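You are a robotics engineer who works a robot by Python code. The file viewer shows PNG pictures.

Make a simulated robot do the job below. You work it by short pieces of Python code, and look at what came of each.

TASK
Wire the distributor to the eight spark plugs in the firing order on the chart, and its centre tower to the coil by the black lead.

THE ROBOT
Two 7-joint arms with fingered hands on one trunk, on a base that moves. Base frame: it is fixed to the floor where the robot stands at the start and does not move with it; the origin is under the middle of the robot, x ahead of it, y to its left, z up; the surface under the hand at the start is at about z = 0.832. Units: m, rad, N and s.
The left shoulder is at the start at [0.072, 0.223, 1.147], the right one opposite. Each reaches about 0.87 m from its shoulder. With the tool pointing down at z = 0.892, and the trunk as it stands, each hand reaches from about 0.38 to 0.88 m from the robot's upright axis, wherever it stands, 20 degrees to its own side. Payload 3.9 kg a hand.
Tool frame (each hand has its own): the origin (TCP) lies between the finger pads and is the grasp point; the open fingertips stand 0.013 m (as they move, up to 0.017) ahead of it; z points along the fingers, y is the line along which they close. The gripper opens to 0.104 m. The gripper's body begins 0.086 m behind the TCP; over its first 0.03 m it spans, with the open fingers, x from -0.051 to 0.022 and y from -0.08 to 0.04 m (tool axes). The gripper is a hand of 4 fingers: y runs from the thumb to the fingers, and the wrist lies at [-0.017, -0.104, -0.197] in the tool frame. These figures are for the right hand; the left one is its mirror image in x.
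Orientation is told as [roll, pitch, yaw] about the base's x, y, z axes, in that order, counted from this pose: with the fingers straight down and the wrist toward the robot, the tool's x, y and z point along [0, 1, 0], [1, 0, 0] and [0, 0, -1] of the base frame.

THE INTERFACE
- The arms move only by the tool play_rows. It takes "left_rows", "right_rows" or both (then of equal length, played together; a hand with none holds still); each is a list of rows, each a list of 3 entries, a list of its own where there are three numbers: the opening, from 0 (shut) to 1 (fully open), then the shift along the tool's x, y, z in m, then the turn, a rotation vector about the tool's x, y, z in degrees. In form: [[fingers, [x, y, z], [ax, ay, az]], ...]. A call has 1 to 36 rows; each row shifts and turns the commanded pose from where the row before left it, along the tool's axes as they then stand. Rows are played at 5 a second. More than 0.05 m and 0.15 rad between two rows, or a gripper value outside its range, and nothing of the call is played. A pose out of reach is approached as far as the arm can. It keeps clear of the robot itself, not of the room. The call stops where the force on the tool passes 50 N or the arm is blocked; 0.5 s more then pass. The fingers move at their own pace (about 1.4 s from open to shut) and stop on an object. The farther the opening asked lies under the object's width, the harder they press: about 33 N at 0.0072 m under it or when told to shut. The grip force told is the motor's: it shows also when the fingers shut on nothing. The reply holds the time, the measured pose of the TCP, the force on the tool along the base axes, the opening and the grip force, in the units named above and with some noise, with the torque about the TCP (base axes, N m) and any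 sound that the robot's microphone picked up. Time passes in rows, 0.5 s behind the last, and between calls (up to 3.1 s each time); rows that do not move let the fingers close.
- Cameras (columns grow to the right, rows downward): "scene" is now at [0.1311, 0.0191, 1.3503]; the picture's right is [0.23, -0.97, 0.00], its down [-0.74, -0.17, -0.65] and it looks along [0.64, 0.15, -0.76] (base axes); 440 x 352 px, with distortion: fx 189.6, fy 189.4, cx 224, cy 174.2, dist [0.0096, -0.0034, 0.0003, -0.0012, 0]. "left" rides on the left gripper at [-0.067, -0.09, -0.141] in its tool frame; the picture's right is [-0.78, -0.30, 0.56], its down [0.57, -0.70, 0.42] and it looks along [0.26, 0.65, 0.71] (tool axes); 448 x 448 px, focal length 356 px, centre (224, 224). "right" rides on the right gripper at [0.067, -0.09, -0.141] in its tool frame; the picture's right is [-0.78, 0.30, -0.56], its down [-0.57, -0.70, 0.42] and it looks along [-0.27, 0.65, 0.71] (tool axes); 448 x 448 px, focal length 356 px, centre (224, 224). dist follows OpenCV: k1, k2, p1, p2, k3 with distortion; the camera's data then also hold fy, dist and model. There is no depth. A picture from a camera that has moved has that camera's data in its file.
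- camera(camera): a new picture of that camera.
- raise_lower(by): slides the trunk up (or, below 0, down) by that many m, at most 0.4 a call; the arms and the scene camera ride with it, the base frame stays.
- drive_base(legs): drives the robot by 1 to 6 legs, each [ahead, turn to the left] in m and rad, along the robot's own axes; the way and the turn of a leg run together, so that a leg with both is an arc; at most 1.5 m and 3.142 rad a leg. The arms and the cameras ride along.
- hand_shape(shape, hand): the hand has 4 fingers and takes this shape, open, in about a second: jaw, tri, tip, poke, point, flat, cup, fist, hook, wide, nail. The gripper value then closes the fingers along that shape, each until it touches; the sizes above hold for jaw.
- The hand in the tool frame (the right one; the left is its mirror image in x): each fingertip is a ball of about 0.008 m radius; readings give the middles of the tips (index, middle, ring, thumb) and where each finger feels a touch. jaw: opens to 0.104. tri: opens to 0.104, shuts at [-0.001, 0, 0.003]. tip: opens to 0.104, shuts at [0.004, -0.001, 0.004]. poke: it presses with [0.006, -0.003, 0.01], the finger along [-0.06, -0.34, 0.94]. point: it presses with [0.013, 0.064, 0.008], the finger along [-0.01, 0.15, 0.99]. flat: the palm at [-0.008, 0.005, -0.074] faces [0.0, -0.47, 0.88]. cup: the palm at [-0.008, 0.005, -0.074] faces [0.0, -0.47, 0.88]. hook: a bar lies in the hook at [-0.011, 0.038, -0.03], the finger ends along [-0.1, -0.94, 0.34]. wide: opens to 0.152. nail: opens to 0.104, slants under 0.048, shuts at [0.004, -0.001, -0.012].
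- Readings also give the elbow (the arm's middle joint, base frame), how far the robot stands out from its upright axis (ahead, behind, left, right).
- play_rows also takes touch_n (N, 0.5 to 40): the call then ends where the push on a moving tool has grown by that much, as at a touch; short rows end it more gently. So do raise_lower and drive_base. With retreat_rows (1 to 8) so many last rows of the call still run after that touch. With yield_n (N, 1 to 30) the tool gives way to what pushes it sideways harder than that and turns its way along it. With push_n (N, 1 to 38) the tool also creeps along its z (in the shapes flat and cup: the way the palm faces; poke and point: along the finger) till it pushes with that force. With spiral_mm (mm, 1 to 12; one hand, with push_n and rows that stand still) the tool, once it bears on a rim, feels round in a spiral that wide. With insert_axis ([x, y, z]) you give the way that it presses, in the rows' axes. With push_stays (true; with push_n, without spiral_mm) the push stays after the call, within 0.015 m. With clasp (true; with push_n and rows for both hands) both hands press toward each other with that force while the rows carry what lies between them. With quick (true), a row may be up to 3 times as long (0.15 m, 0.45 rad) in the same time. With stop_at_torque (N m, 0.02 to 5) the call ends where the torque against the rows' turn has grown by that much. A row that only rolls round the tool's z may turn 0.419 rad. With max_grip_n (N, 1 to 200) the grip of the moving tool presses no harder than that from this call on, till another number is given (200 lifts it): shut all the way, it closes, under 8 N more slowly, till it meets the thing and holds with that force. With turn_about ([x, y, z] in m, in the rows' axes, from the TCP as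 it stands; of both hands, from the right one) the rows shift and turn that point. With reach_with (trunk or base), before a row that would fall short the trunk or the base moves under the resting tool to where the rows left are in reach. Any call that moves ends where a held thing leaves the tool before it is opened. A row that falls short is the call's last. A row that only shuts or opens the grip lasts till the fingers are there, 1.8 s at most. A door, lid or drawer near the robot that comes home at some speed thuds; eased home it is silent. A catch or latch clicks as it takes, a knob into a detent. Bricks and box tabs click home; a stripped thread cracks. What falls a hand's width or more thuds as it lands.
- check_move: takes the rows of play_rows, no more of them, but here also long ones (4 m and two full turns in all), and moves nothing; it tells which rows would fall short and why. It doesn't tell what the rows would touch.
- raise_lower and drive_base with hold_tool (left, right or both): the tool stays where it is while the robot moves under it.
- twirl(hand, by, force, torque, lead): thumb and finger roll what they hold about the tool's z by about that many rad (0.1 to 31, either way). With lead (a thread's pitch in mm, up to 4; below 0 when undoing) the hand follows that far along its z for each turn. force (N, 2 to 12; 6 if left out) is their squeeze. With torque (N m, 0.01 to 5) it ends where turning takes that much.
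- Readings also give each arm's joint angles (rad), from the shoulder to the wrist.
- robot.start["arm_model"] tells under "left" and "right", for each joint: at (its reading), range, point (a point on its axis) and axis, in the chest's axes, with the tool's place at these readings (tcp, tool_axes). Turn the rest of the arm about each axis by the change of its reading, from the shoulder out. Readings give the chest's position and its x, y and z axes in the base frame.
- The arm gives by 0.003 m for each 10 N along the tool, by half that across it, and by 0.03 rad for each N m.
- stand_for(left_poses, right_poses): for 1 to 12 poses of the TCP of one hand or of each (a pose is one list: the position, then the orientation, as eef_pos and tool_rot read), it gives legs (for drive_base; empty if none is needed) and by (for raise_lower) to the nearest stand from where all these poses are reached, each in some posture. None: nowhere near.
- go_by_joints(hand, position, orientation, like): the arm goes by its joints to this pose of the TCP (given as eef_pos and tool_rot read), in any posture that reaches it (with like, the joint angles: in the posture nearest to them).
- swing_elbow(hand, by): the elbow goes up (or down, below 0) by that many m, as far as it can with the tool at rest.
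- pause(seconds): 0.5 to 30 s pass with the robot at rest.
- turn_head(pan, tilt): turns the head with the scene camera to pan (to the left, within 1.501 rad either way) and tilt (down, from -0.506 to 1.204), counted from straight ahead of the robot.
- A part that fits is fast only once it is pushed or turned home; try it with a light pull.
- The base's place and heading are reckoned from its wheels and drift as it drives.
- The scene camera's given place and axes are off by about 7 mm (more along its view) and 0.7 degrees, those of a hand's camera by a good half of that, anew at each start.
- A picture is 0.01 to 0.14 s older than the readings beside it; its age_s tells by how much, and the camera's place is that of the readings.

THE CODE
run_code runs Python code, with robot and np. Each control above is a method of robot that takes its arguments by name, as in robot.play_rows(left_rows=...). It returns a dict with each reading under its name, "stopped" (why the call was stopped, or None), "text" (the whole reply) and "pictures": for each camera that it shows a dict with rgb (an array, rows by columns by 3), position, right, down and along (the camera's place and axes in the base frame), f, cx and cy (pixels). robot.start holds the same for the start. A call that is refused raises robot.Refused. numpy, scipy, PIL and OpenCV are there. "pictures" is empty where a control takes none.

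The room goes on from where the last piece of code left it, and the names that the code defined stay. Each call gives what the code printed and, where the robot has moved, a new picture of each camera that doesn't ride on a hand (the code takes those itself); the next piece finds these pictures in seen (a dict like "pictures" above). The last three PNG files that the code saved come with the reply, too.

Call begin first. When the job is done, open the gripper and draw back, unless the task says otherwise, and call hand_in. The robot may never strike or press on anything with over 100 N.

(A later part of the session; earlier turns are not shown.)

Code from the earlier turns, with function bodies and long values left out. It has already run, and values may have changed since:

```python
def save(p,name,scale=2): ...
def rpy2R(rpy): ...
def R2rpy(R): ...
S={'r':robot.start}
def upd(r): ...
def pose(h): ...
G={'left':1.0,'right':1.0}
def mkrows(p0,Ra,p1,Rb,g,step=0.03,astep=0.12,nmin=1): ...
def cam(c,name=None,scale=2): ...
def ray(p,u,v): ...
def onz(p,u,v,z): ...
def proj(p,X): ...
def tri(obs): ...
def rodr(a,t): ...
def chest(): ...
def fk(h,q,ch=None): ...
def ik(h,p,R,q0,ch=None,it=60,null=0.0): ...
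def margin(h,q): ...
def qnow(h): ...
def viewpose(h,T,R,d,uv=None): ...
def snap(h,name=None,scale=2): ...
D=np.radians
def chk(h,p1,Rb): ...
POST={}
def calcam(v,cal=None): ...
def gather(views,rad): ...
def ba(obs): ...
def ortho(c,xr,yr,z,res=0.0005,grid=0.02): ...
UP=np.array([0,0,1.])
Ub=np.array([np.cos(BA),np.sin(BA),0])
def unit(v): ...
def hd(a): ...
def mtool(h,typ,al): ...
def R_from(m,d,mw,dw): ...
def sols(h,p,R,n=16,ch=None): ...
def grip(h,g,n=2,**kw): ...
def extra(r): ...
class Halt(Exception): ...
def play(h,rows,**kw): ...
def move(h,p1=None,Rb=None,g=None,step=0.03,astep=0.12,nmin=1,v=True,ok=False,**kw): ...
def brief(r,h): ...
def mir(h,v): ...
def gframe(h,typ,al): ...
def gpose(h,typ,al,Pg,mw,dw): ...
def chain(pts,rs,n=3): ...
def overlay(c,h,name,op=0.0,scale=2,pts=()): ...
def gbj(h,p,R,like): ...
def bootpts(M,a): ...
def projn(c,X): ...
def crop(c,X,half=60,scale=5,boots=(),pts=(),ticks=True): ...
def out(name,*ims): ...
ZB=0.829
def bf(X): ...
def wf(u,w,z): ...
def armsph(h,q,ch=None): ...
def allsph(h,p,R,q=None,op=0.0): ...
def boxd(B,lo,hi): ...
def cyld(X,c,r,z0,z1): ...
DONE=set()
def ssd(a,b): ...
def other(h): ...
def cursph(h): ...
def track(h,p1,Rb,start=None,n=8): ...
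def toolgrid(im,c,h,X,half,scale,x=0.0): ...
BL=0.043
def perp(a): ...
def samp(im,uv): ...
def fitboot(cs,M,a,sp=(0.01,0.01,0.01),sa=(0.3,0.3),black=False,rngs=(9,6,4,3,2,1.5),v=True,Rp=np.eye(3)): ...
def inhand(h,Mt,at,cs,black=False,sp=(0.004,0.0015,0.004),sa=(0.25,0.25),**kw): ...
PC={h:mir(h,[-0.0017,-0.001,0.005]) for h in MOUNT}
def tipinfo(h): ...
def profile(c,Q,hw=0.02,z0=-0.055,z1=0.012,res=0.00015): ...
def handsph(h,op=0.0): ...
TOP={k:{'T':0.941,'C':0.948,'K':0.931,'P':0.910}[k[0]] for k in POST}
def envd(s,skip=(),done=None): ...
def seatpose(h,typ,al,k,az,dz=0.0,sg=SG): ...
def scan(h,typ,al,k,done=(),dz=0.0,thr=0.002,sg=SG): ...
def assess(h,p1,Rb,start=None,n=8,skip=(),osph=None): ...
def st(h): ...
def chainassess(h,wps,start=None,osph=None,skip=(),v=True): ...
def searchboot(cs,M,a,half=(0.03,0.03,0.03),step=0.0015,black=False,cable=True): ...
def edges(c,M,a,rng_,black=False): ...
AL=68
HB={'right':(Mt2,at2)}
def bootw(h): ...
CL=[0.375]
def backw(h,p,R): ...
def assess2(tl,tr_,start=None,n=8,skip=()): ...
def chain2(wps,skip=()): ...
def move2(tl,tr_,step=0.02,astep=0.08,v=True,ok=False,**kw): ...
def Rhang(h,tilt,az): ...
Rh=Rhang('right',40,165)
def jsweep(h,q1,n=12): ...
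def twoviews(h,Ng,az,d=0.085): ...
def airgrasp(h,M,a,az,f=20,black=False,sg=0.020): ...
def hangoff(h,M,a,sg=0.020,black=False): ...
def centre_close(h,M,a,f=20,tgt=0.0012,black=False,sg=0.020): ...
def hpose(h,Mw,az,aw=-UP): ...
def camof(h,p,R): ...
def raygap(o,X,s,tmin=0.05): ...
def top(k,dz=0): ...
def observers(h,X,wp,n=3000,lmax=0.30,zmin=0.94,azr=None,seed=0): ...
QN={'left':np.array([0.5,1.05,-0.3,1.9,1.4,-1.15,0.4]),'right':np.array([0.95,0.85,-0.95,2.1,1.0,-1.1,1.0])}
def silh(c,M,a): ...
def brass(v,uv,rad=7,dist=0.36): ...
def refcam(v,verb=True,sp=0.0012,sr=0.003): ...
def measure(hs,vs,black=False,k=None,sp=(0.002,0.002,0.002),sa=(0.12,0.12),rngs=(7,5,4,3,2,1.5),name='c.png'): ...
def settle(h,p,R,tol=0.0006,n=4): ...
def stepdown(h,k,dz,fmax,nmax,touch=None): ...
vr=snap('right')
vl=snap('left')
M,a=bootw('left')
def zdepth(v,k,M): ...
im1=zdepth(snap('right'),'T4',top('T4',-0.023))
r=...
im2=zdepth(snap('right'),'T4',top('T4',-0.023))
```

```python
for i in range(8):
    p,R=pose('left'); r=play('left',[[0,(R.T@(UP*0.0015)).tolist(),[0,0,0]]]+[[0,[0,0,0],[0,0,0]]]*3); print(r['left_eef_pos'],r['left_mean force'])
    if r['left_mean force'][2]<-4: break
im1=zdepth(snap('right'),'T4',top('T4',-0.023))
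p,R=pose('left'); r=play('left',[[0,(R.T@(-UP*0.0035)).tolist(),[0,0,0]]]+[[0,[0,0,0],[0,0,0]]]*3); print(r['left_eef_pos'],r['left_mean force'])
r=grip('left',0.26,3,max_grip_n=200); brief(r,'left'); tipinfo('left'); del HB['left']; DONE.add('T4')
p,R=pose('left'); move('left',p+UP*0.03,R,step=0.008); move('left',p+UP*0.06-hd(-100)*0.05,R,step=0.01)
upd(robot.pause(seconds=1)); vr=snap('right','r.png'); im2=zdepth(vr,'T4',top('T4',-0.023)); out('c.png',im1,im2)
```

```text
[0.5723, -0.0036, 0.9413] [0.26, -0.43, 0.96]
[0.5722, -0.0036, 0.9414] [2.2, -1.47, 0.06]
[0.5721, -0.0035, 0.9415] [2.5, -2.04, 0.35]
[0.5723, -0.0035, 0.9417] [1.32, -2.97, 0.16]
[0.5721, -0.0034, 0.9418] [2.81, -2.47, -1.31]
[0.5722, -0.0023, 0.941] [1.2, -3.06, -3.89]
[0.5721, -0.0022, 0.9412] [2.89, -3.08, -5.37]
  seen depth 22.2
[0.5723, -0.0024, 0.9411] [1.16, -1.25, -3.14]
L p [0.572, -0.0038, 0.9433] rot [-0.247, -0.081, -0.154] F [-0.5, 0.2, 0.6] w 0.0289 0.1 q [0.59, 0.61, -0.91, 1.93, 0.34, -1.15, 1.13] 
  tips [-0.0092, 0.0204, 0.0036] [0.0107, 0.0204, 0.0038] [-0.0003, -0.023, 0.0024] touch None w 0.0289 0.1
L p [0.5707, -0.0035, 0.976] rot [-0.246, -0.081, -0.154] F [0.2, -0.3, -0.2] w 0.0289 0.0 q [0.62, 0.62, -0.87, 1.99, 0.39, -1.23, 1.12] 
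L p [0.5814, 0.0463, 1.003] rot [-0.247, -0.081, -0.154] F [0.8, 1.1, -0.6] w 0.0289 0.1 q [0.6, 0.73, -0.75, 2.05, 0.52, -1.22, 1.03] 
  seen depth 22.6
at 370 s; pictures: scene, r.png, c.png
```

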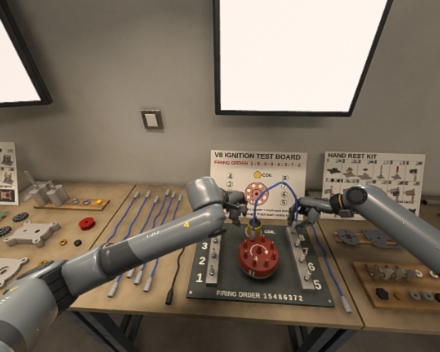

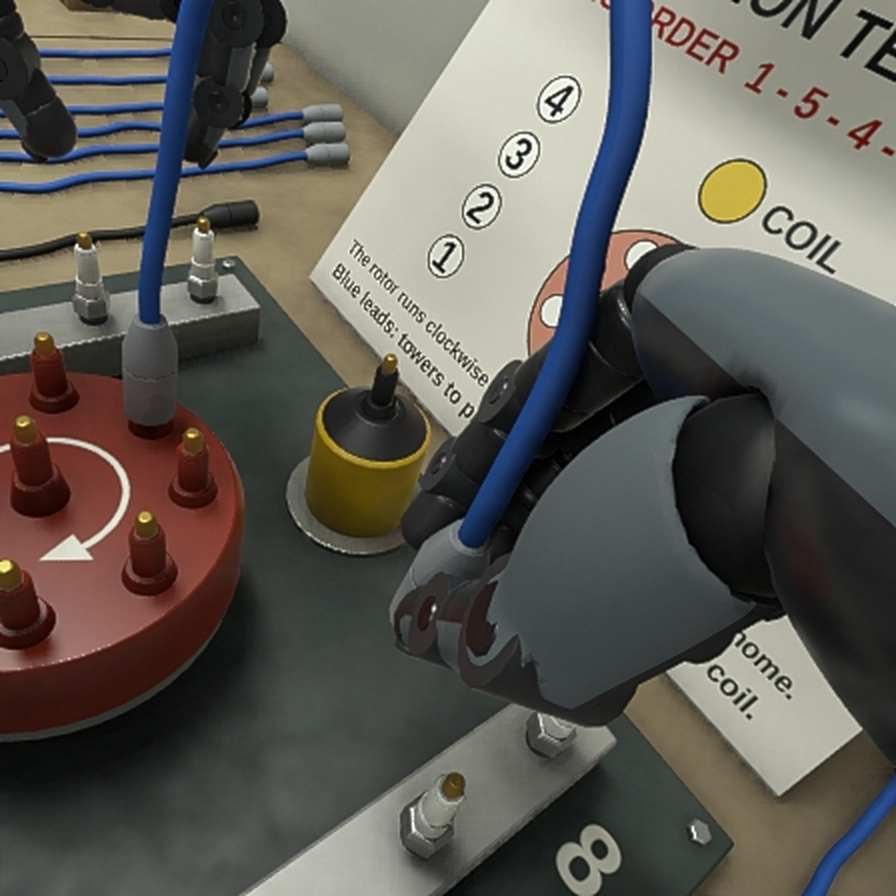

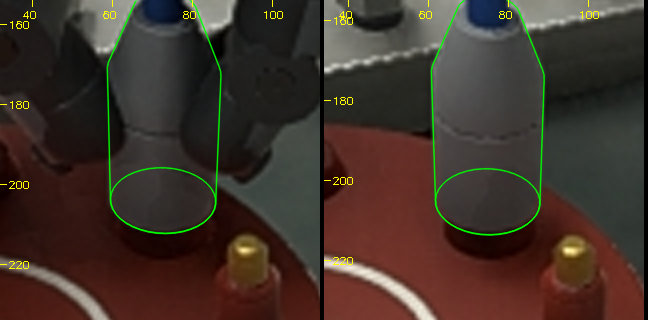

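```python
def arc(A,B,L=0.375,lean=None,n=30):
    t=np.linspace(0,1,n)[:,None]; up=UP if lean is None else UP
    for hgt in np.arange(0.05,0.4,0.005):
        Q=(1-t)**3*A+3*(1-t)**2*t*(A+UP*hgt)+3*(1-t)*t**2*(B+UP*hgt)+t**3*B
        if np.linalg.norm(np.diff(Q,axis=0),axis=1).sum()>L: break
    return np.c_[Q,np.full(n,0.004)]
ARCS={'T4':arc(top('T4',0.02),top('P8',0.02))}
def arcgap(s,skip=()):
    a=[v for k,v in ARCS.items() if k not in skip]
    return round(ssd(s,np.vstack(a)),3) if a else 1
def observers(h,X,wp,n=6000,lmax=0.30,zmin=0.94,azr=None,seed=0,ag=0.015,dmax=0.38,tilt=0,skiparc=(),look=None):
    rg=np.random.default_rng(seed); w=other(h); qw,_=ik(w,*wp,QN[w],null=0.1); ws=allsph(w,*wp,qw); sg=1 if h=='right' else -1; C=[]
    occ=np.array([np.r_[top(k,z),0.009] for k in DONE for z in (-0.015,0,0.012)]+[np.r_[POST['K'][:2],0.88,0.026]]+[np.r_[POST['C'][:2]+0.035*hd(a_)[:2],0.88,0.03] for a_ in range(0,360,45)])
    occ=occ[np.linalg.norm(occ[:,:2]-X[:2],axis=1)>0.03]
    for i in range(n):
        az=sg*rg.uniform(*(azr or (60,200))); ang=rg.uniform(-180,180); dist=rg.uniform(0.1,0.32); Mw=X*[1,1,0]+hd(ang)*dist+UP*rg.uniform(zmin,zmin+0.1)
        tl=rg.uniform(0,tilt); aw=unit(-UP*np.cos(D(tl))+hd(az-sg*90)*np.sin(D(tl)))
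        if h in HB: p,R=hpose(h,Mw,az,aw)
        else: p,R=gpose(h,1,AL,Mw,aw,hd(az))
        c=camof(h,p,R); v=X-c['position']; L=np.linalg.norm(v)
        if v@c['along']<0.1 or L>dmax: continue
        uv=proj(c,X); lk=np.degrees(np.arctan2(v[1],v[0]))
        if uv.min()<45 or uv.max()>403: continue
        if look is not None and not look[0]<lk<look[1]: continue
        if h in HB and w in HB and not 0.12<np.linalg.norm(backw(h,p,R)-backw(w,*wp))<lmax: continue
        hs=allsph(h,p,R)
        if raygap(c['position'],X,hs[:-4])<0.02 or raygap(c['position'],X,ws)<0.005 or raygap(c['position'],X,occ)<0.01: continue
        if h in HB and raygap(c['position'],X,np.array([np.r_[Mw-aw*z,0.006] for z in np.arange(0,0.15,0.01)]))<0.015: continue
        if ssd(hs,ws)<0.04 or envd(np.vstack([hs,np.r_[Mw,0.01]]))[0]<0.02 or arcgap(hs,skiparc)<ag: continue
        C.append((L+0.3*(-v[2]/L),p,R,az,Mw,lk,np.degrees(np.arcsin(-v[2]/L)),L,uv,tl))
    C.sort(key=lambda t:t[0]); o=[]; bins={}
    for c in C:
        b=int(c[5]//15)
        if bins.get(b,0)>5: continue
        bins[b]=bins.get(b,0)+1
        q,e=ik(h,c[1],c[2],QN[h],it=30,null=0.1); s=allsph(h,c[1],c[2],q)
        if e<0.002 and margin(h,q)>0.15 and ssd(s,ws)>0.04 and envd(s)[0]>0.02 and arcgap(s,skiparc)>ag:
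            bins[b]=9; o.append(c)
    o.sort(key=lambda c:c[5])
    for i,c in enumerate(o): print(' ',i,'az %.0f tilt %.0f'%(c[3],c[9]),c[4].round(3),'look %.0f down %.0f dist %.2f'%c[5:8],c[8].round())
    return o
wp=hpose('right',top('P8',0.015),130); print(assess('right',*wp))
print(assess('right',*hpose('right',top('P8',-0.025),130),skip=('P8',)))
O=observers('left',top('P8',0.008),wp,9000,tilt=25)
```

```text
{'err': 0.0, 'mg': 0.93, 'env': (0.029, 'P8'), 'oth': 0.141, 'q': array([ 0.83,  0.8 , -0.69,  1.34,  1.54, -0.99, -0.19])}
{'err': 0.0, 'mg': 0.94, 'env': (0.019, 'P7'), 'oth': 0.141, 'q': array([ 0.8 ,  0.75, -0.7 ,  1.27,  1.53, -0.95, -0.26])}
  0 az -157 tilt 17 [0.661 0.048 0.946] look -77 down 25 dist 0.37 [250. 165.]
  1 az -142 tilt 24 [ 0.644 -0.027  0.945] look -61 down 27 dist 0.31 [267. 214.]
  2 az -110 tilt 19 [ 0.678 -0.05   0.945] look -48 down 37 dist 0.25 [372. 231.]
  3 az -94 tilt 6 [ 0.678 -0.057  1.03 ] look -43 down 61 dist 0.30 [387. 322.]
  4 az -98 tilt 25 [ 0.52  -0.061  0.976] look -19 down 27 dist 0.37 [282. 218.]
  5 az -83 tilt 19 [ 0.538 -0.121  0.965] look -2 down 31 dist 0.32 [264. 218.]
  6 az -65 tilt 24 [ 0.55  -0.126  0.945] look 9 down 28 dist 0.29 [308. 213.]
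  7 az -64 tilt 16 [ 0.527 -0.167  0.979] look 16 down 35 dist 0.33 [268. 216.]
at 370 s; pictures: none, as the robot has not moved
```

```python
o=O[0]; pl,Rl=pose('left')
W=[((pl+np.array([0.02,0.05,0.0]),Rl),None),((o[1]+np.array([-0.01,0.015,0.01]),o[2]),wp)]
chain2(W)
for w in W: move2(*w,step=0.015)
settle('right',*wp,tol=0.001)
vr=snap('right'); vl=snap('left','l.png'); cs=measure(['right'],[vr,vl],k='P8')
```

```text
{'l': (0.0, 0.47, (0.039, 'T4'), [0.6, 0.9, -0.7, 2.0, 0.7, -1.1, 1.0]), 'r': (0.0, 0.9, (0.057, 'P7'), [0.7, 0.9, -0.6, 1.6, 1.6, -1.0, -0.2]), 'oth': 0.144}
   {'l': (0.0, 0.54, (0.053, 'chart'), [0.9, 0.5, -0.6, 1.0, 1.8, -1.3, -0.8]), 'r': (0.0, 0.93, (0.029, 'P8'), [0.8, 0.8, -0.6, 1.3, 1.5, -1.0, -0.2]), 'oth': 0.167}
L p [0.6021, 0.0983, 1.0025] rot [-0.247, -0.081, -0.156] F [0.8, 0.4, -0.8] w 0.0289 0.1 q [0.58, 0.83, -0.68, 2.02, 0.64, -1.14, 0.94] 
L p [0.6493, 0.0633, 0.963] rot [-0.386, -0.298, -1.169] F [0.0, -0.3, -0.6] w 0.0289 0.1 q [0.93, 0.53, -0.56, 1.03, 1.81, -1.28, -0.8] 
R p [0.6746, -0.1584, 0.9502] rot [0.322, -0.073, 0.677] F [-0.6, 0.2, -0.8] w 0.0049 28.2 q [0.86, 0.84, -0.76, 1.35, 1.61, -0.95, -0.2] 
  settle right 0 [ 0.0006 -0.0004  0.0011]
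  ref right ['K', 'P7'] before [ 2.4 -0.3] rms 0.10 [ 0.0014 -0.0001 -0.0004  0.0011 -0.0001 -0.0018]
  ref left ['T3', 'T5', 'T6', 'T7', 'C', 'P5', 'P6', 'P7', 'P8'] before [-0.2 -1. ] rms 0.42 [-0.0014 -0.0011  0.0005 -0.0011  0.0043  0.0007]
  inhand M [-0.0065 -0.0007  0.0248] a [-0.3019 -0.0625  0.9513] alpha 72.4 s 0.0203 off [0.0013 0.0016 0.0005]
  world right [ 0.6761 -0.1571  0.9239] [-0.0011  0.018  -0.9998] rel post [-0.0012  0.0014  0.0139]
at 375 s; pictures: scene, l.png, c.png
```

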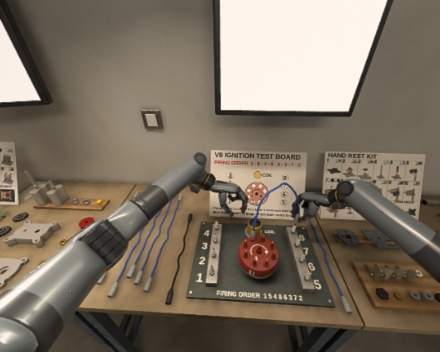

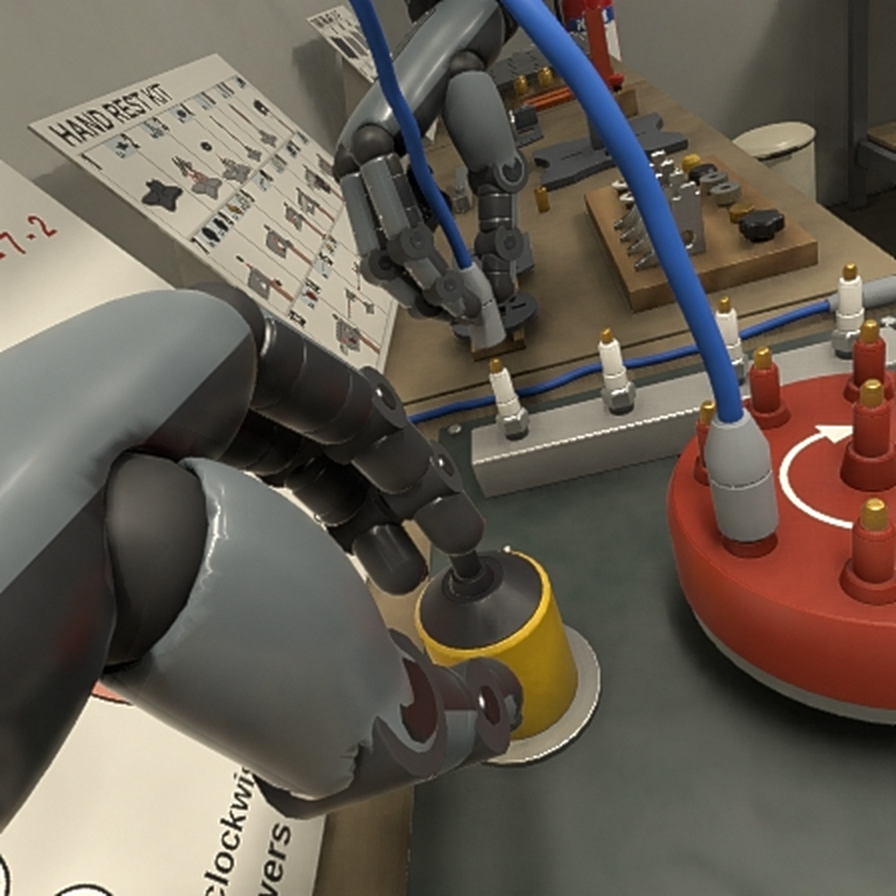

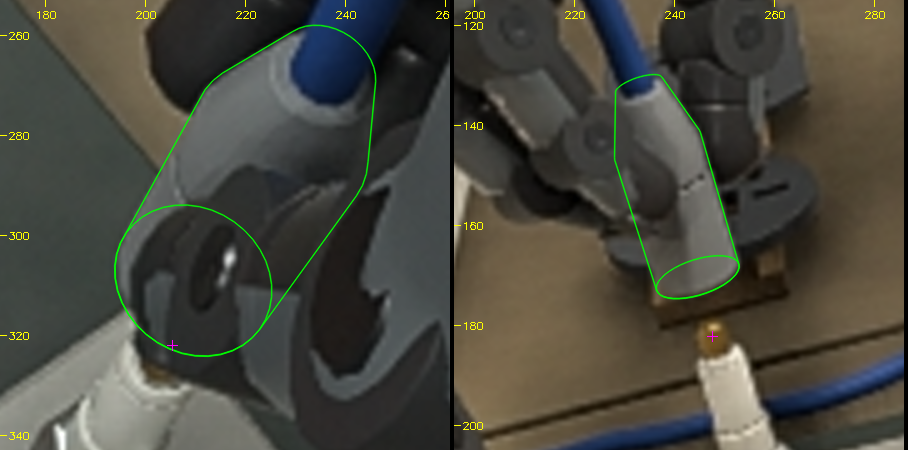

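```python
def align(h,k,az,dz=0.004,black=False,n=3,obs=True):
    for i in range(n):
        wp=hpose(h,top(k,dz),az); move(h,*wp,step=0.005,v=False); settle(h,*wp)
        vs=[snap(h)]+([snap(other(h))] if obs else []); measure([h],vs,k=k,rngs=(5,4,3,2,1.5),black=black)
        M,a=bootw(h); e=np.linalg.norm((M-top(k))[:2])
        if e<0.0011 and np.linalg.norm(a[:2])<0.05: return True
    return False
def depth(h,k): return (TOP[k]-bootw(h)[0][2])*1000
def enter(h,k):
    p,R=pose(h); M,a=bootw(h); r=move(h,p-UP*(M[2]-TOP[k]+0.009),R,step=0.0015,touch_n=3,v=False)
    print('  entered, depth %.1f'%depth(h,k),'xy',((bootw(h)[0]-POST[k])[:2]*1000).round(1),r[h+'_force']); return depth(h,k)>5
def press(h,k,f=19,n=34):
    grip(h,0.0,2,max_grip_n=30); p,R=pose(h); r=play(h,[[0.0,(R.T@(-UP*0.001)).tolist(),[0,0,0]]]*n,touch_n=f)
    print('  pressed, depth %.1f'%depth(h,k),r[h+'_force']); tipinfo(h); return 'snap' in r['text']
ok=align('right','P8',130); print(ok)
if ok and enter('right','P8'):
    print(press('right','P8')); out('d.png',zdepth(snap('left'),'P8',top('P8',-0.023)))
```

```text
settle right 0 [-0.0004  0.0002  0.0006]
  ref right ['K', 'P7'] before [-0.1  1. ] rms 0.06 [ 0.0003  0.0004 -0.0008  0.0002 -0.0005 -0.001 ]
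  ref left ['T3', 'T5', 'T6', 'T7', 'C', 'P5', 'P6', 'P7', 'P8'] before [-0.2 -1.2] rms 0.51 [-0.0012 -0.001   0.0001  0.0007  0.0028  0.0032]
  inhand M [-0.0062 -0.0013  0.0237] a [-0.2991 -0.0651  0.952 ] alpha 72.6 s 0.0192 off [0.0012 0.0009 0.0004]
  world right [ 0.6771 -0.1592  0.9145] [-0.0036 -0.0022 -1.    ] rel post [-0.0001 -0.0007  0.0045]
True
  entered, depth 7.6 xy [-0.8  1.2] [0.3, -0.3, 0.3]
  ! ['heard: snap', "stopped in row 26 (right hand): the force on the tool changed by as much as was asked; the commanded pose now lies on the row's line, as far along as the tool got"]
  pressed, depth 20.6 [-2.0, 0.9, 4.4]
  tips [0.0082, 0.0119, 0.0055] [-0.0111, 0.011, 0.0057] [-0.001, -0.0119, 0.0017] touch [[0.0049, 0.009, 0.0044], [-0.0071, 0.0081, 0.007], None, [-0.0002, -0.0075, 0.0025]] w 0.0044 30.2
True
  seen depth 21.1
at 385 s; pictures: scene, c.png, d.png
```

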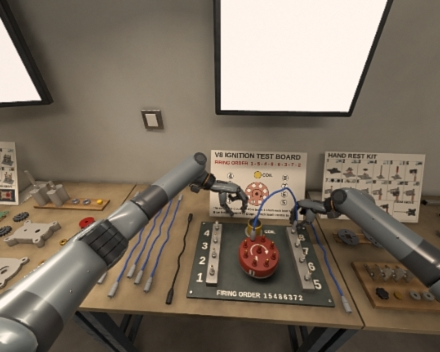

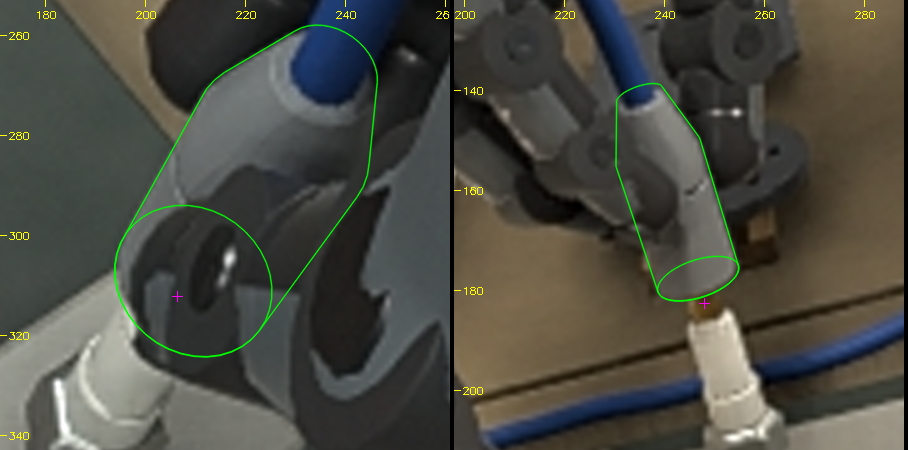

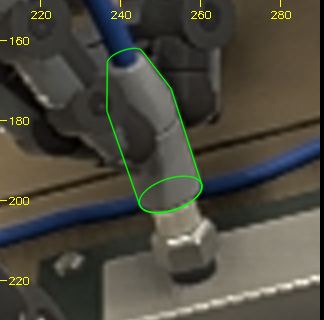

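```python
for k in POST:
    if k[0]=='P': TOP[k]=0.9113 if int(k[1])>4 else 0.910
press('right','P8',f=16,n=20); im1=zdepth(snap('left'),'P8',top('P8',-0.023))
def release(h,k,az,up=0.03,back=0.05):
    for i in range(4):
        r=upd(robot.pause(seconds=0.5)); F=np.array(r[h+'_force'])
        if F[2]<3.5: break
        p,R=pose(h); play(h,[[0,(R.T@(UP*min(0.006,(F[2]-1.5)/1500))).tolist(),[0,0,0]]])
    grip(h,0.26,3,max_grip_n=200); tipinfo(h); HB.pop(h,None); DONE.add(k)
    p,R=pose(h); move(h,p+UP*up,R,step=0.008,v=False,touch_n=6)
    if back: p,R=pose(h); move(h,p+UP*0.02-hd(az)*back,R,step=0.01,touch_n=6)
release('right','P8',130)
upd(robot.pause(seconds=1)); vl=snap('left','l.png'); im2=zdepth(vl,'P8',top('P8',-0.023)); out('c.png',im1,im2)
```

```text
! ["stopped in row 11 (right hand): the force on the tool changed by as much as was asked; the commanded pose now lies on the row's line, as far along as the tool got"]
  pressed, depth 21.9 [0.5, 0.4, 2.9]
  tips [0.0082, 0.0119, 0.0055] [-0.0111, 0.011, 0.0057] [-0.001, -0.0119, 0.0017] touch [[0.0054, 0.009, 0.0036], [-0.0066, 0.0086, 0.0068], None, [-0.0013, -0.007, 0.0031]] w 0.004 30.1
  seen depth 22.3
  tips [0.0092, 0.0208, 0.0042] [-0.0111, 0.022, 0.0035] [0.0002, -0.0222, 0.0035] touch None w 0.0285 0.0
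R p [0.7095, -0.1973, 0.9618] rot [0.307, -0.067, 0.678] F [-0.6, -0.1, 1.0] w 0.0285 0.1 q [0.95, 0.77, -0.7, 1.1, 1.65, -1.06, -0.36] 
  seen depth 22.2
at 396 s; pictures: scene, l.png, c.png
```

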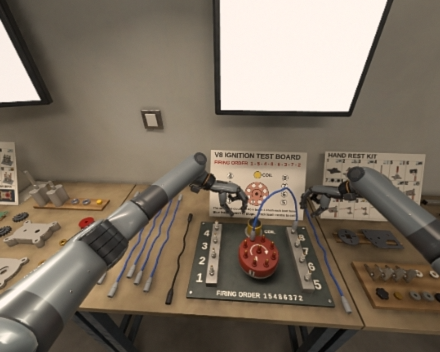

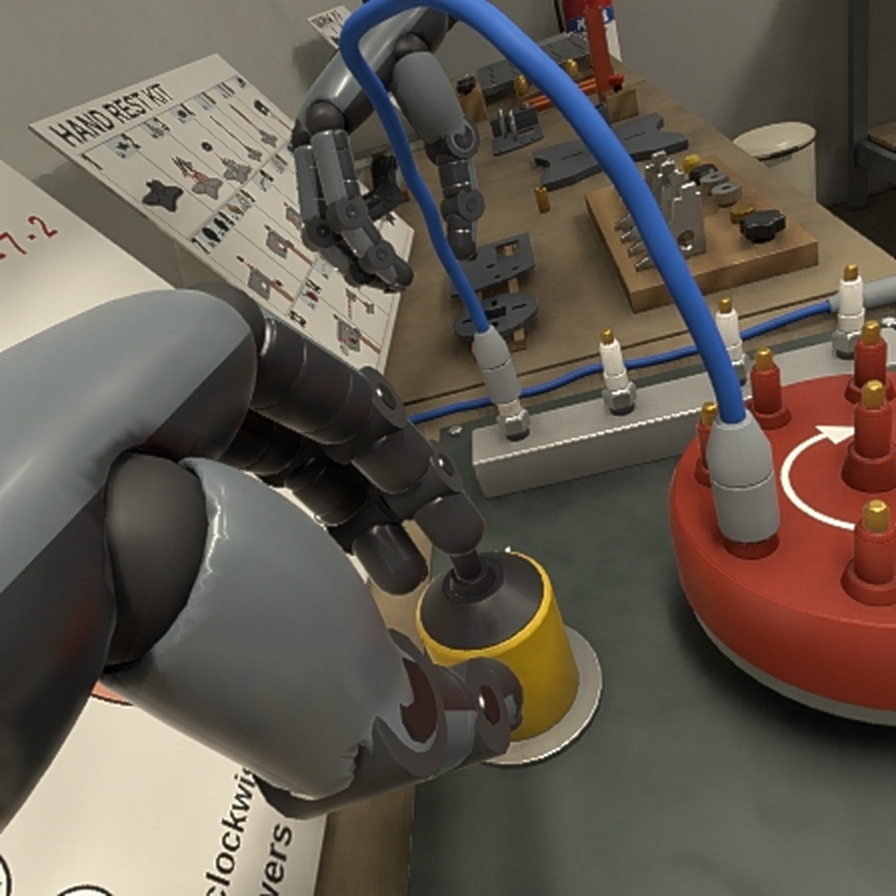

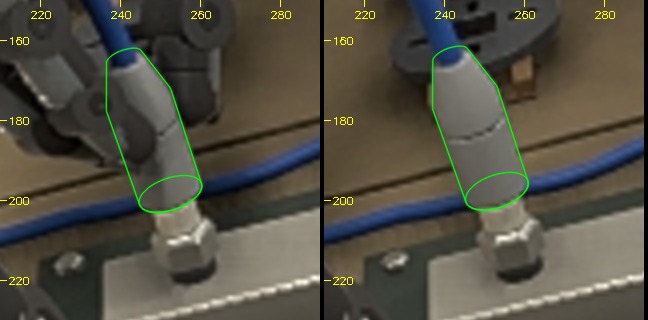

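```python
def safe(h,p,R,env=0.015,ag=0.01,oth=0.03,skip=(),skiparc=(),v=False,**kw):
    tr=track(h,p,R); os_=cursph(other(h)); ss=[allsph(h,a,b,q,0.004) for a,b,q,e in tr]
    ev=min(envd(s,skip) for s in ss); ga=min(arcgap(s,skiparc) for s in ss); ot=min(ssd(s,os_) for s in ss)
    if ev[0]<env or ga<ag or ot<oth: raise Halt('unsafe %s env %s arc %s oth %.3f'%(h,ev,ga,ot))
    t=chk(h,p,R)
    if not t.startswith('every'): raise Halt(t[:300])
    return move(h,p,R,v=v,**kw)
def posture(h,p,R,q0):
    q,e=ik(h,p,R,q0,null=0.1); 
    if e>0.002: raise Halt('ik')
    if np.abs(q-qnow(h))[4:].max()<1.6 and chk(h,p,R).startswith('every'):
        safe(h,p,R)
        if np.abs(q-qnow(h)).max()<0.6: return
    q0_=qnow(h); os_=cursph(other(h)); o=[]
    for t in np.linspace(0,1,14):
        qq=q0_+(q-q0_)*t;p_,R_,_,_=fk(h,qq);s=allsph(h,p_,R_,qq,0.01);o.append((envd(s)[0],ssd(s,os_),arcgap(s)))
    o=np.min(o,0)
    if o.min()<0.04: raise Halt('sweep %s'%o)
    gbj(h,p,R,q)
RPARK=gpose('right',1,AL,[0.52,-0.30,1.10],-UP,hd(110))
p,R=pose('right'); safe('right',p+np.array([-0.02,-0.08,0.10]),R); safe('right',*RPARK)
p,R=pose('left'); safe('left',p+np.array([-0.05,0.12,0.08]),R)
QPICK=[0.1,1.3,-0.2,2.0,1.85,-1.25,-1.0]
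def hoverpick(h,M,a,black=False,dz=0.012,sg=0.018):
    p,R=gpose(h,2,0,M-a*sg,a,-UP)
    posture(h,p+UP*0.16,R,QPICK if h=='left' else QPICKR); grip(h,0.3,2,max_grip_n=200)
    side=R[:,1]; safe(h,p+UP*0.06-side*0.06,R,env=0.01); upd(robot.pause(seconds=0.6)); v=snap(h); c=calcam(v)
    M=searchboot([c],M,a,half=(0.012,0.012,0),step=0.001,black=black)
    M,a=fitboot([c],M,a,sp=(0.01,0.01,0.0003),sa=(0.3,0.005),black=black,rngs=(6,4,3,2,1.5))
    out('c.png',crop(c,M-a*0.02,70,4,[(M,a)])); return M,a
M,a=hoverpick('left',np.array([0.359,0.227,ZB]),hd(190),black=True)
```

```text
search [ 0.005 -0.002  0.   ] 1.77
fit M [0.3613 0.2255 0.8288] a [-0.9911 -0.1333  0.0002] n [40] rms 0.69 sd [0.0002 0.0002 0.0003 0.0106 0.005 ]
at 405 s; pictures: scene, c.png
```

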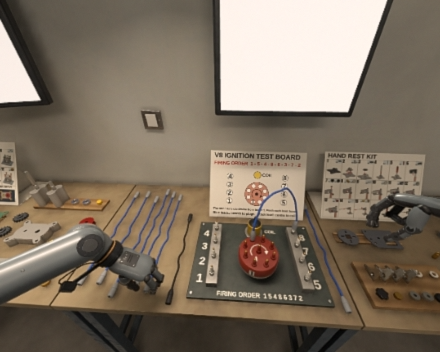

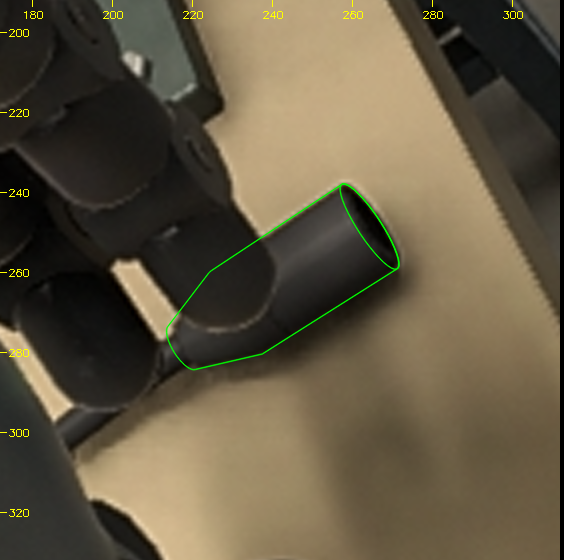

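```python
def pick(h,M,a,sg=0.018,g=0.29):
    p,R=gpose(h,2,0,M-a*sg,a,-UP)
    safe(h,p+UP*0.035,R,env=0.005,g=g); move(h,p+UP*0.02,R,v=False); settle(h,p+UP*0.02,R,tol=0.001)
    r=move(h,p-UP*0.006,R,step=0.002,touch_n=2.5,v=False); z=pose(h)[0][2]; print('  touch at',pose(h)[0]-p)
    if z>p[2]+0.003: raise Halt('touched high')
    grip(h,0.0,4,max_grip_n=15,push_n=3); tipinfo(h)
    pl,Rl=pose(h); move(h,pl+UP*0.03,Rl,step=0.006,v=False); grip(h,0.0,3,max_grip_n=26); tipinfo(h)
    m,d=gframe(h,2,0); HB[h]=(PC[h]+m*sg,m)
    v=snap(h); M,a=bootw(h); out('c.png',crop(calcam(v),M-a*0.015,50,4,[(M,a)]))
pick('left',M,a)
pl,Rl=pose('left')
W=[(pl+UP*0.12+Ub*0.04,Rl),gpose('left',2,0,[0.56,0.27,1.14],unit(UP+hd(190)),hd(-75)*0.5-UP*0.5),gpose('left',2,0,[0.58,0.25,1.26],UP,hd(-78)),gpose('left',2,0,[0.55,0.17,1.35],UP,hd(-80))]
chainassess('left',W);
```

```text
settle left 3 [-0.0001  0.0005 -0.0018]
  ! ["stopped in row 13 (left hand): the force on the tool changed by as much as was asked; the commanded pose now lies on the row's line, as far along as the tool got"]
  touch at [ 0.0003  0.0011 -0.0006]
  tips [-0.0077, 0.0127, 0.0043] [0.0115, 0.0135, 0.0042] [-0.0007, -0.0154, 0.0018] touch [[-0.008, 0.008, 0.0056], [0.0106, 0.008, 0.0028], None, [0.0001, -0.01, 0.0028]] w 0.0129 15.2
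  tips [-0.0083, 0.0128, 0.0039] [0.0108, 0.0125, 0.0024] [-0.0007, -0.0154, 0.0018] touch [[-0.0082, 0.008, 0.0042], [0.0116, 0.0079, 0.0025], None, [0.0004, -0.0103, 0.0024]] w 0.011 26.4
    [0.418 0.233 0.981] {'err': 0.0, 'mg': 0.24, 'env': (0.043, 'board'), 'oth': 0.48, 'q': array([ 0.06,  1.33, -0.14,  2.26,  1.78, -1.19, -0.78])}
    [0.561 0.274 1.144] {'err': 0.0, 'mg': 0.38, 'env': (0.13, 'P1'), 'oth': 0.473, 'q': array([ 0.43,  0.76,  0.24,  1.39,  2.23, -1.52, -0.35])}
    [0.58  0.255 1.262] {'err': 0.0, 'mg': 0.41, 'env': (0.177, 'chart'), 'oth': 0.468, 'q': array([ 0.16,  0.74,  0.33,  2.11,  1.57, -0.87,  1.12])}
    [0.55  0.175 1.352] {'err': 0.0, 'mg': 0.22, 'env': (0.218, 'table'), 'oth': 0.475, 'q': array([ 0.33,  0.82,  0.23,  2.29,  1.33, -0.87,  1.55])}
at 419 s; pictures: scene, c.png
```

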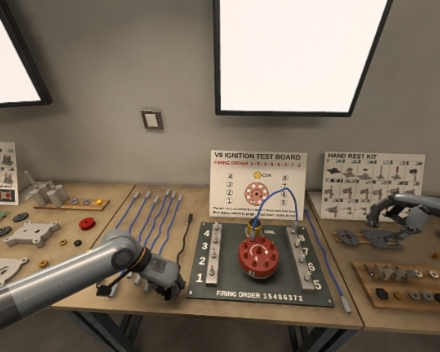

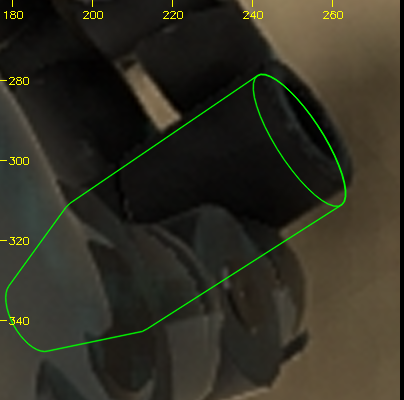

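```python
for w in W: safe('left',*w,step=0.012,astep=0.06,v=False)
brief(S['r'],'left'); tipinfo('left')
def twoviews(h,Ng,az,d=0.085):
    pg,Rg=gpose(h,1,AL,Ng,-UP,hd(az)); side=np.cross(UP,hd(az))*(1 if h=='right' else -1)
    vs=[]
    for pp in (pg-hd(az)*(d+0.015)+side*0.045-UP*0.005, pg-hd(az)*(d-0.02)+UP*0.03):
        safe(h,pp,Rg,g=0.38); upd(robot.pause(seconds=1.0)); vs.append(snap(h))
    return vs
def findhang(h,Ng,az,black=False,half=0.035):
    vs=twoviews(h,Ng,az); cs=[calcam(v) for v in vs]
    M=searchboot(cs,Ng-UP*0.02,-UP,half=(half,half,half),step=0.002,black=black)
    M,a=fitboot(cs,M,-UP,sa=(0.2,0.2),rngs=(6,4,3,2,1.5),black=black)
    out('c.png',*[crop(c,M+UP*0.02,60,3,[(M,a)]) for c in cs]); return M,a,cs
CL[0]=0.275
safe('right',*gpose('right',1,AL,[0.47,-0.08,1.15],-UP,hd(110)))
Ng=backw('left',*pose('left'))-UP*(CL[0]+0.02); print(Ng)
M,a,cs=findhang('right',Ng,110,black=True)
```

```text
L p [0.5512, 0.175, 1.3526] rot [-1.574, 0.001, 0.182] F [0.4, 0.1, -0.4] w 0.01 26.4 q [-0.04, 1.79, 0.34, 2.2, 2.48, -0.12, 1.03] 
  tips [-0.0083, 0.0128, 0.0039] [0.0109, 0.0121, 0.0022] [0.0, -0.0142, 0.0025] touch [[-0.0084, 0.0072, 0.0047], [0.0107, 0.0071, 0.0027], None, [-0.0004, -0.0102, 0.0018]] w 0.01 26.4
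[0.5509 0.1701 1.0308]
  search [-0.009  0.007 -0.001] 2.91
fit M [0.541  0.1754 1.0123] a [ 0.011   0.0203 -0.9997] n [49, 50] rms 0.82 sd [0.0001 0.0002 0.0003 0.0042 0.0038]
at 442 s; pictures: scene, c.png
```

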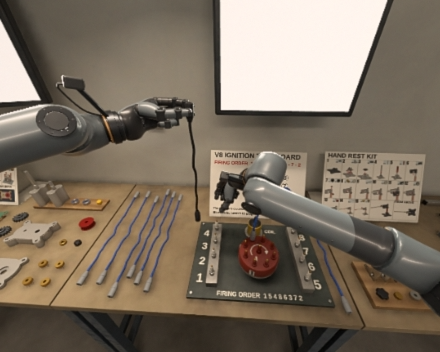

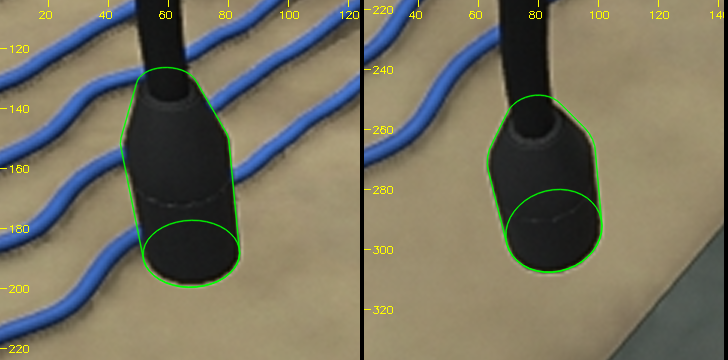

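```python
def airgrasp(h,M,a,az,f=20,black=False,sg=0.020):
    m,d=gframe(h,1,AL); pg,Rg=gpose(h,1,AL,M-a*sg,a,hd(az)); pg=pg-Rg@d*0.0012; pre=pg-Rg[:,2]*0.012-hd(az)*0.03
    safe(h,pre,Rg,g=0.38); move(h,pg,Rg,step=0.006,v=False); grip(h,0.32,2); upd(robot.pause(seconds=0.6))
    centre_close(h,M,a,f,black=black,sg=sg)
    t=np.array(S['r'][h+'_fingertips']); ok=abs(t[0,1]-t[1,1])<0.005 and S['r'][h+'_grip_width']>0.005; print('grasp ok',ok); return ok
airgrasp('right',M,a,110,black=True)
```

```text
M [0.5417 0.1752 1.0115] offset in tool [0.0041 0.0002 0.    ] toward index 0.0039 along -0.0015
  M [0.5406 0.175  1.0108] offset in tool [ 0.0016 -0.0008  0.0019] toward index 0.0022 along 0.0012
  M [0.5417 0.1767 1.01  ] offset in tool [-0.0003 -0.0002  0.0012] toward index 0.0002 along 0.0012
  M [0.542  0.1761 1.0095] offset in tool [0.0013 0.0003 0.0014] toward index 0.0017 along 0.0008
  tips [0.0078, 0.0124, 0.0042] [-0.0111, 0.0098, 0.0035] [-0.0006, -0.0158, 0.0027] touch [[0.0061, 0.0067, 0.0022], [-0.0078, 0.0044, 0.0078], None, [0.0001, -0.0105, 0.0031]] w 0.0097 6.3
  tips [0.0074, 0.0107, 0.0046] [-0.0107, 0.0087, 0.0042] [0.0004, -0.0145, 0.0021] touch [[0.006, 0.0066, 0.0035], [-0.0081, 0.0053, 0.0088], None, [-0.0003, -0.0099, 0.0031]] w 0.0072 19.6
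  inhand M [-0.0094 -0.0042  0.0229] a [-0.4197 -0.0618  0.9056] alpha 65.1 s 0.0196 off [ 0.0006 -0.002   0.0001]
grasp ok True
at 452 s; pictures: scene, c.png
```

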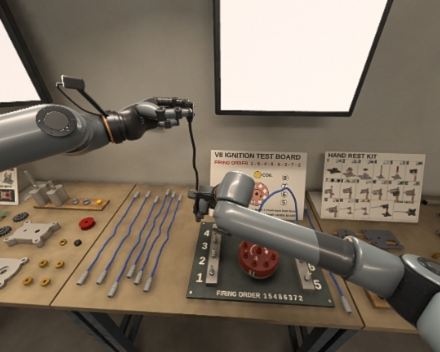

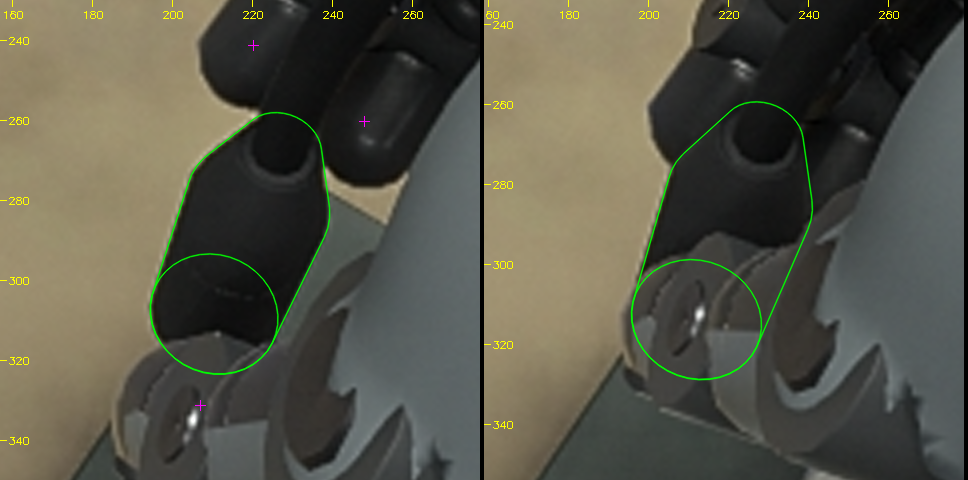

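```python
def swapW(L):
    k=L-0.375
    pr_,Rr=pose('right'); pl,Rl=pose('left')
    return [((pl+np.array([0.0,0.07+k*0.1,-0.06]),Rl),(pr_+np.array([0.01,-0.04,0.06]),Rr)),
      (gpose('left',2,0,[0.55,0.31+k*0.5,1.27+k*0.5],unit(UP+hd(190)),hd(-75)*0.5-UP*0.5),(np.array([0.59,0.07,1.21+k*0.4]),Rhang('right',0,130))),
      (gpose('left',2,0,[0.49,0.29+k*0.45,1.22+k*0.4],hd(185),-UP),(np.array([0.65+k*0.2,0.07,1.385+k*0.9]),Rh))]
W=swapW(CL[0]); s=chain2(W)
```

```text
{'l': (0.0, 0.28, (0.246, 'chart'), [-0.0, 1.1, 0.3, 2.2, 1.9, -0.6, 1.2]), 'r': (0.0, 0.62, (0.122, 'P3'), [1.2, 0.6, -1.1, 1.9, 0.9, -1.1, 1.3]), 'oth': 0.112, 'len': 0.257}
   {'l': (0.0, 0.39, (0.196, 'table'), [0.5, 0.7, 0.4, 1.6, 2.1, -1.6, -0.1]), 'r': (0.0, 0.63, (0.155, 'T4'), [1.5, 0.7, -1.1, 1.8, 1.3, -1.2, 0.7]), 'oth': 0.122, 'len': 0.189}
   {'l': (0.0, 0.31, (0.214, 'chart'), [0.7, 1.3, -0.1, 1.9, 2.1, -1.6, -0.6]), 'r': (0.0, 0.74, (0.184, 'chart'), [1.7, 0.8, -1.2, 1.8, 1.2, -1.1, -0.1]), 'oth': 0.119, 'len': 0.234}
at 452 s; pictures: none, as the robot has not moved
```

```python
def doswap(W):
    for w in W: move2(*w,v=False)
    brief(S['r'],'left'); tipinfo('right')
    grip('left',0.6,4,max_grip_n=200); HB.pop('left')
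    upd(robot.pause(seconds=1)); pl,Rl=pose('left'); move('left',pl+np.array([0,0.03,0.04]),Rl,step=0.012,v=False); move('left',[0.52,0.42,1.22],Rl,v=False)
    upd(robot.pause(seconds=1)); tipinfo('right')
doswap(W); ps=cam('scene','s.png',2)
```

```text
L p [0.4893, 0.2444, 1.1857] rot [-0.002, 0.003, -1.485] F [-0.6, -0.3, -0.1] w 0.0098 25.9 q [0.64, 1.14, -0.03, 1.96, 1.94, -1.74, -0.6] 
  tips [0.0086, 0.0118, 0.0053] [-0.0107, 0.0087, 0.0042] [-0.001, -0.0145, 0.0028] touch [[0.0053, 0.0073, 0.0032], [-0.0083, 0.0052, 0.0076], None, [-0.0001, -0.0092, 0.0029]] w 0.0054 20.4
  tips [0.0079, 0.0142, 0.0054] [-0.0114, 0.0066, 0.0039] [-0.0001, -0.0135, 0.0028] touch [[0.0054, 0.0102, 0.0042], [-0.0057, 0.0042, 0.0088], None, [0.0014, -0.0076, 0.0032]] w 0.0042 19.9
at 471 s; pictures: scene, s.png
```

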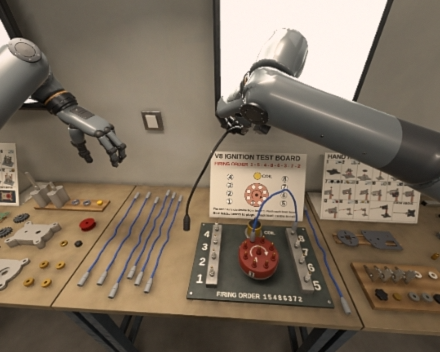

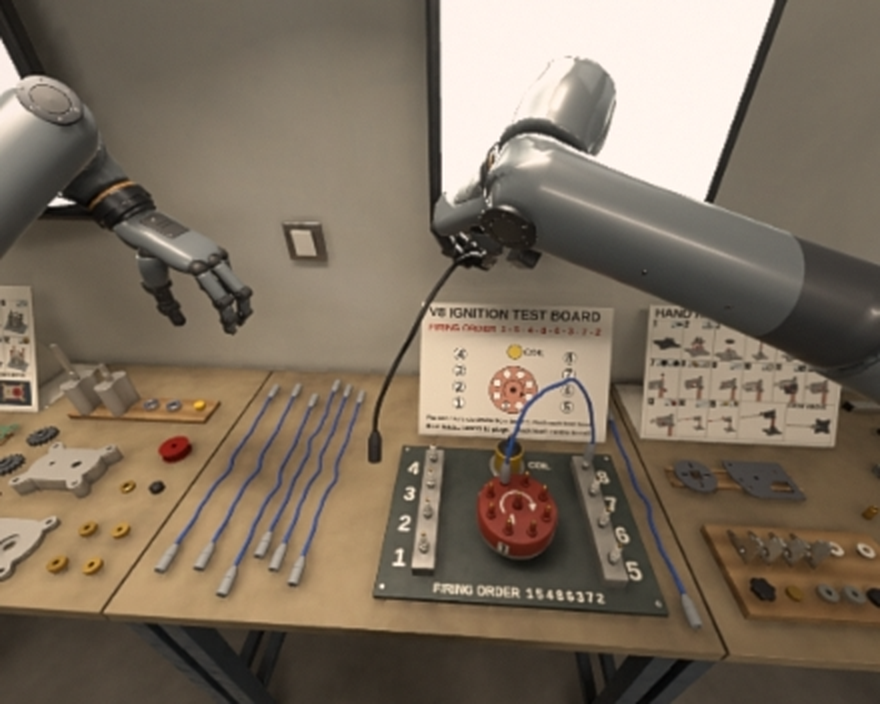

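```python
vr=snap('right'); Mt,at,M2,a2=inhand('right',*HB['right'],[calcam(vr)],sp=(0.003,0.003,0.002),sa=(0.25,0.25),rngs=(8,6,4,3,2,1.5),black=True)
out('d.png',crop(calcam(vr),M2-a2*0.02,60,4,[(M2,a2)]))
posture('left',*gpose('left',1,AL,[0.53,0.40,1.12],-UP,hd(-110)),[0.16,1.28,0.2,1.78,1.76,-1.35,0.02])
Ng=onz(ps,187,224,1.055); print(Ng)
M,a,cs=findhang('left',Ng,-110,black=True); tipinfo('right')
```

```text
inhand M [-0.009  -0.0063  0.0201] a [-0.4787 -0.0983  0.8725] alpha 61.2 s 0.0172 off [ 0.0009 -0.0036  0.0001]
[0.4828 0.1967 1.055 ]
  search [-0.013 -0.033  0.031] 1.49
fit M [0.4718 0.1603 1.0659] a [ 0.0595 -0.0751 -0.9954] n [6, 24] rms 0.73 sd [0.0002 0.0004 0.0006 0.0074 0.0079]
  tips [0.008, 0.0128, 0.0049] [-0.0115, 0.0058, 0.0036] [0.0003, -0.0137, 0.0035] touch [[0.0061, 0.009, 0.0028], [-0.0059, 0.0045, 0.0092], None, [0.0008, -0.0081, 0.0027]] w 0.0037 20.1
at 481 s; pictures: scene, d.png, c.png
```

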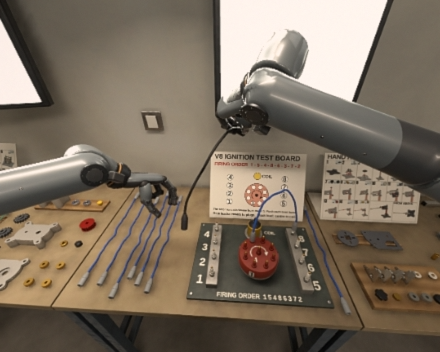

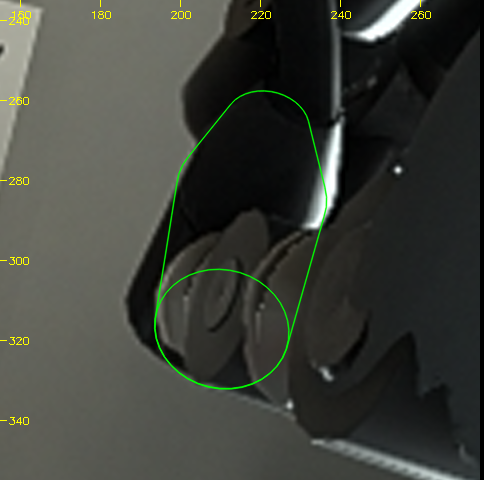

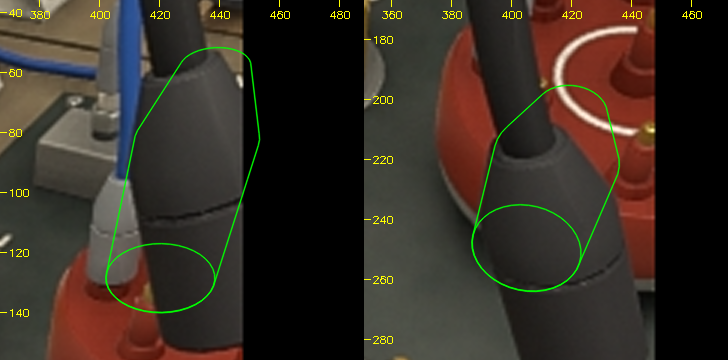

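```python
Bk,res=tri([(cs[0],426,59),(cs[1],404,215)]); print(Bk,res)
a=unit(-UP+hd(155)*0.25)
vs=twoviews('left',Bk+a*0.023,-110); cs=[calcam(v) for v in vs]
M=searchboot(cs,Bk+a*BL,a,half=(0.01,0.01,0.01),step=0.001,black=True)
M,a=fitboot(cs,M,a,sa=(0.3,0.3),rngs=(8,6,4,3,2,1.5),black=True); tipinfo('right')
out('c.png',*[crop(c,M+UP*0.02,60,3,[(M,a)]) for c in cs])
```

```text
[0.4673 0.1786 1.1162] [array([-1. ,  0.1]), array([0.9, 0.1])]
  search [-0.004 -0.003  0.003] 1.61
fit M [0.4505 0.1784 1.0769] a [-0.4629  0.0431 -0.8854] n [32, 42] rms 0.78 sd [0.0001 0.0002 0.0003 0.0068 0.0081]
  tips [0.008, 0.0128, 0.0049] [-0.0115, 0.0058, 0.0036] [0.0004, -0.0138, 0.0039] touch [[0.0049, 0.0097, 0.0033], [-0.0057, 0.004, 0.0093], None, [0.0017, -0.0077, 0.0035]] w 0.0042 20.1
at 485 s; pictures: scene, c.png
```

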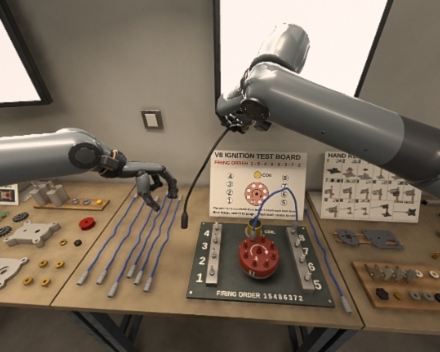

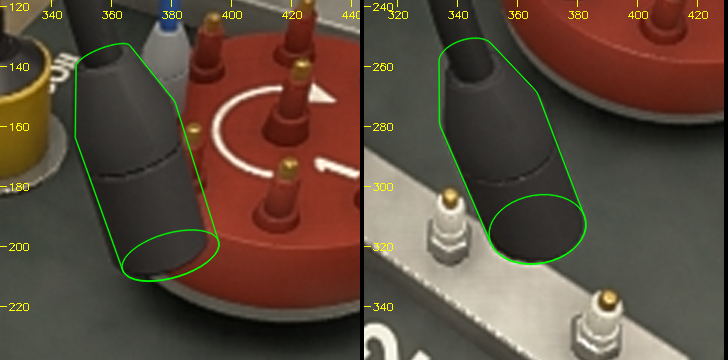

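```python
ims=[]
for i in range(6):
    v=snap('left'); c=calcam(v); M1,a1=fitboot([c],M,a,sp=(0.005,0.005,0.0003),sa=(0.1,0.1),rngs=(8,6,4,3,2,1.5),black=True); ims.append(crop(c,M+UP*0.02,45,2,[(M1,a1)],ticks=False)); upd(robot.pause(seconds=0.5))
out('c.png',*ims)
```

```text
fit M [0.4511 0.178  1.0761] a [-0.3846  0.0051 -0.9231] n [50] rms 0.38 sd [0.0001 0.0001 0.0003 0.0047 0.0054]
fit M [0.451  0.1779 1.0762] a [-0.3837  0.0034 -0.9234] n [49] rms 0.35 sd [0.0001 0.0001 0.0003 0.0045 0.0053]
fit M [0.451  0.178  1.0762] a [-0.3849  0.0048 -0.9229] n [50] rms 0.35 sd [0.0001 0.0001 0.0003 0.0046 0.0051]
fit M [0.4511 0.1779 1.0762] a [-0.3847  0.004  -0.923 ] n [50] rms 0.31 sd [0.0001 0.0001 0.0003 0.0045 0.0053]
fit M [0.4511 0.1779 1.0762] a [-0.3832  0.0033 -0.9237] n [49] rms 0.33 sd [0.0001 0.0001 0.0003 0.0045 0.0052]
fit M [0.4511 0.1779 1.0762] a [-0.3845  0.0044 -0.9231] n [49] rms 0.33 sd [0.0001 0.0001 0.0003 0.0045 0.0053]
at 488 s; pictures: scene, c.png
```

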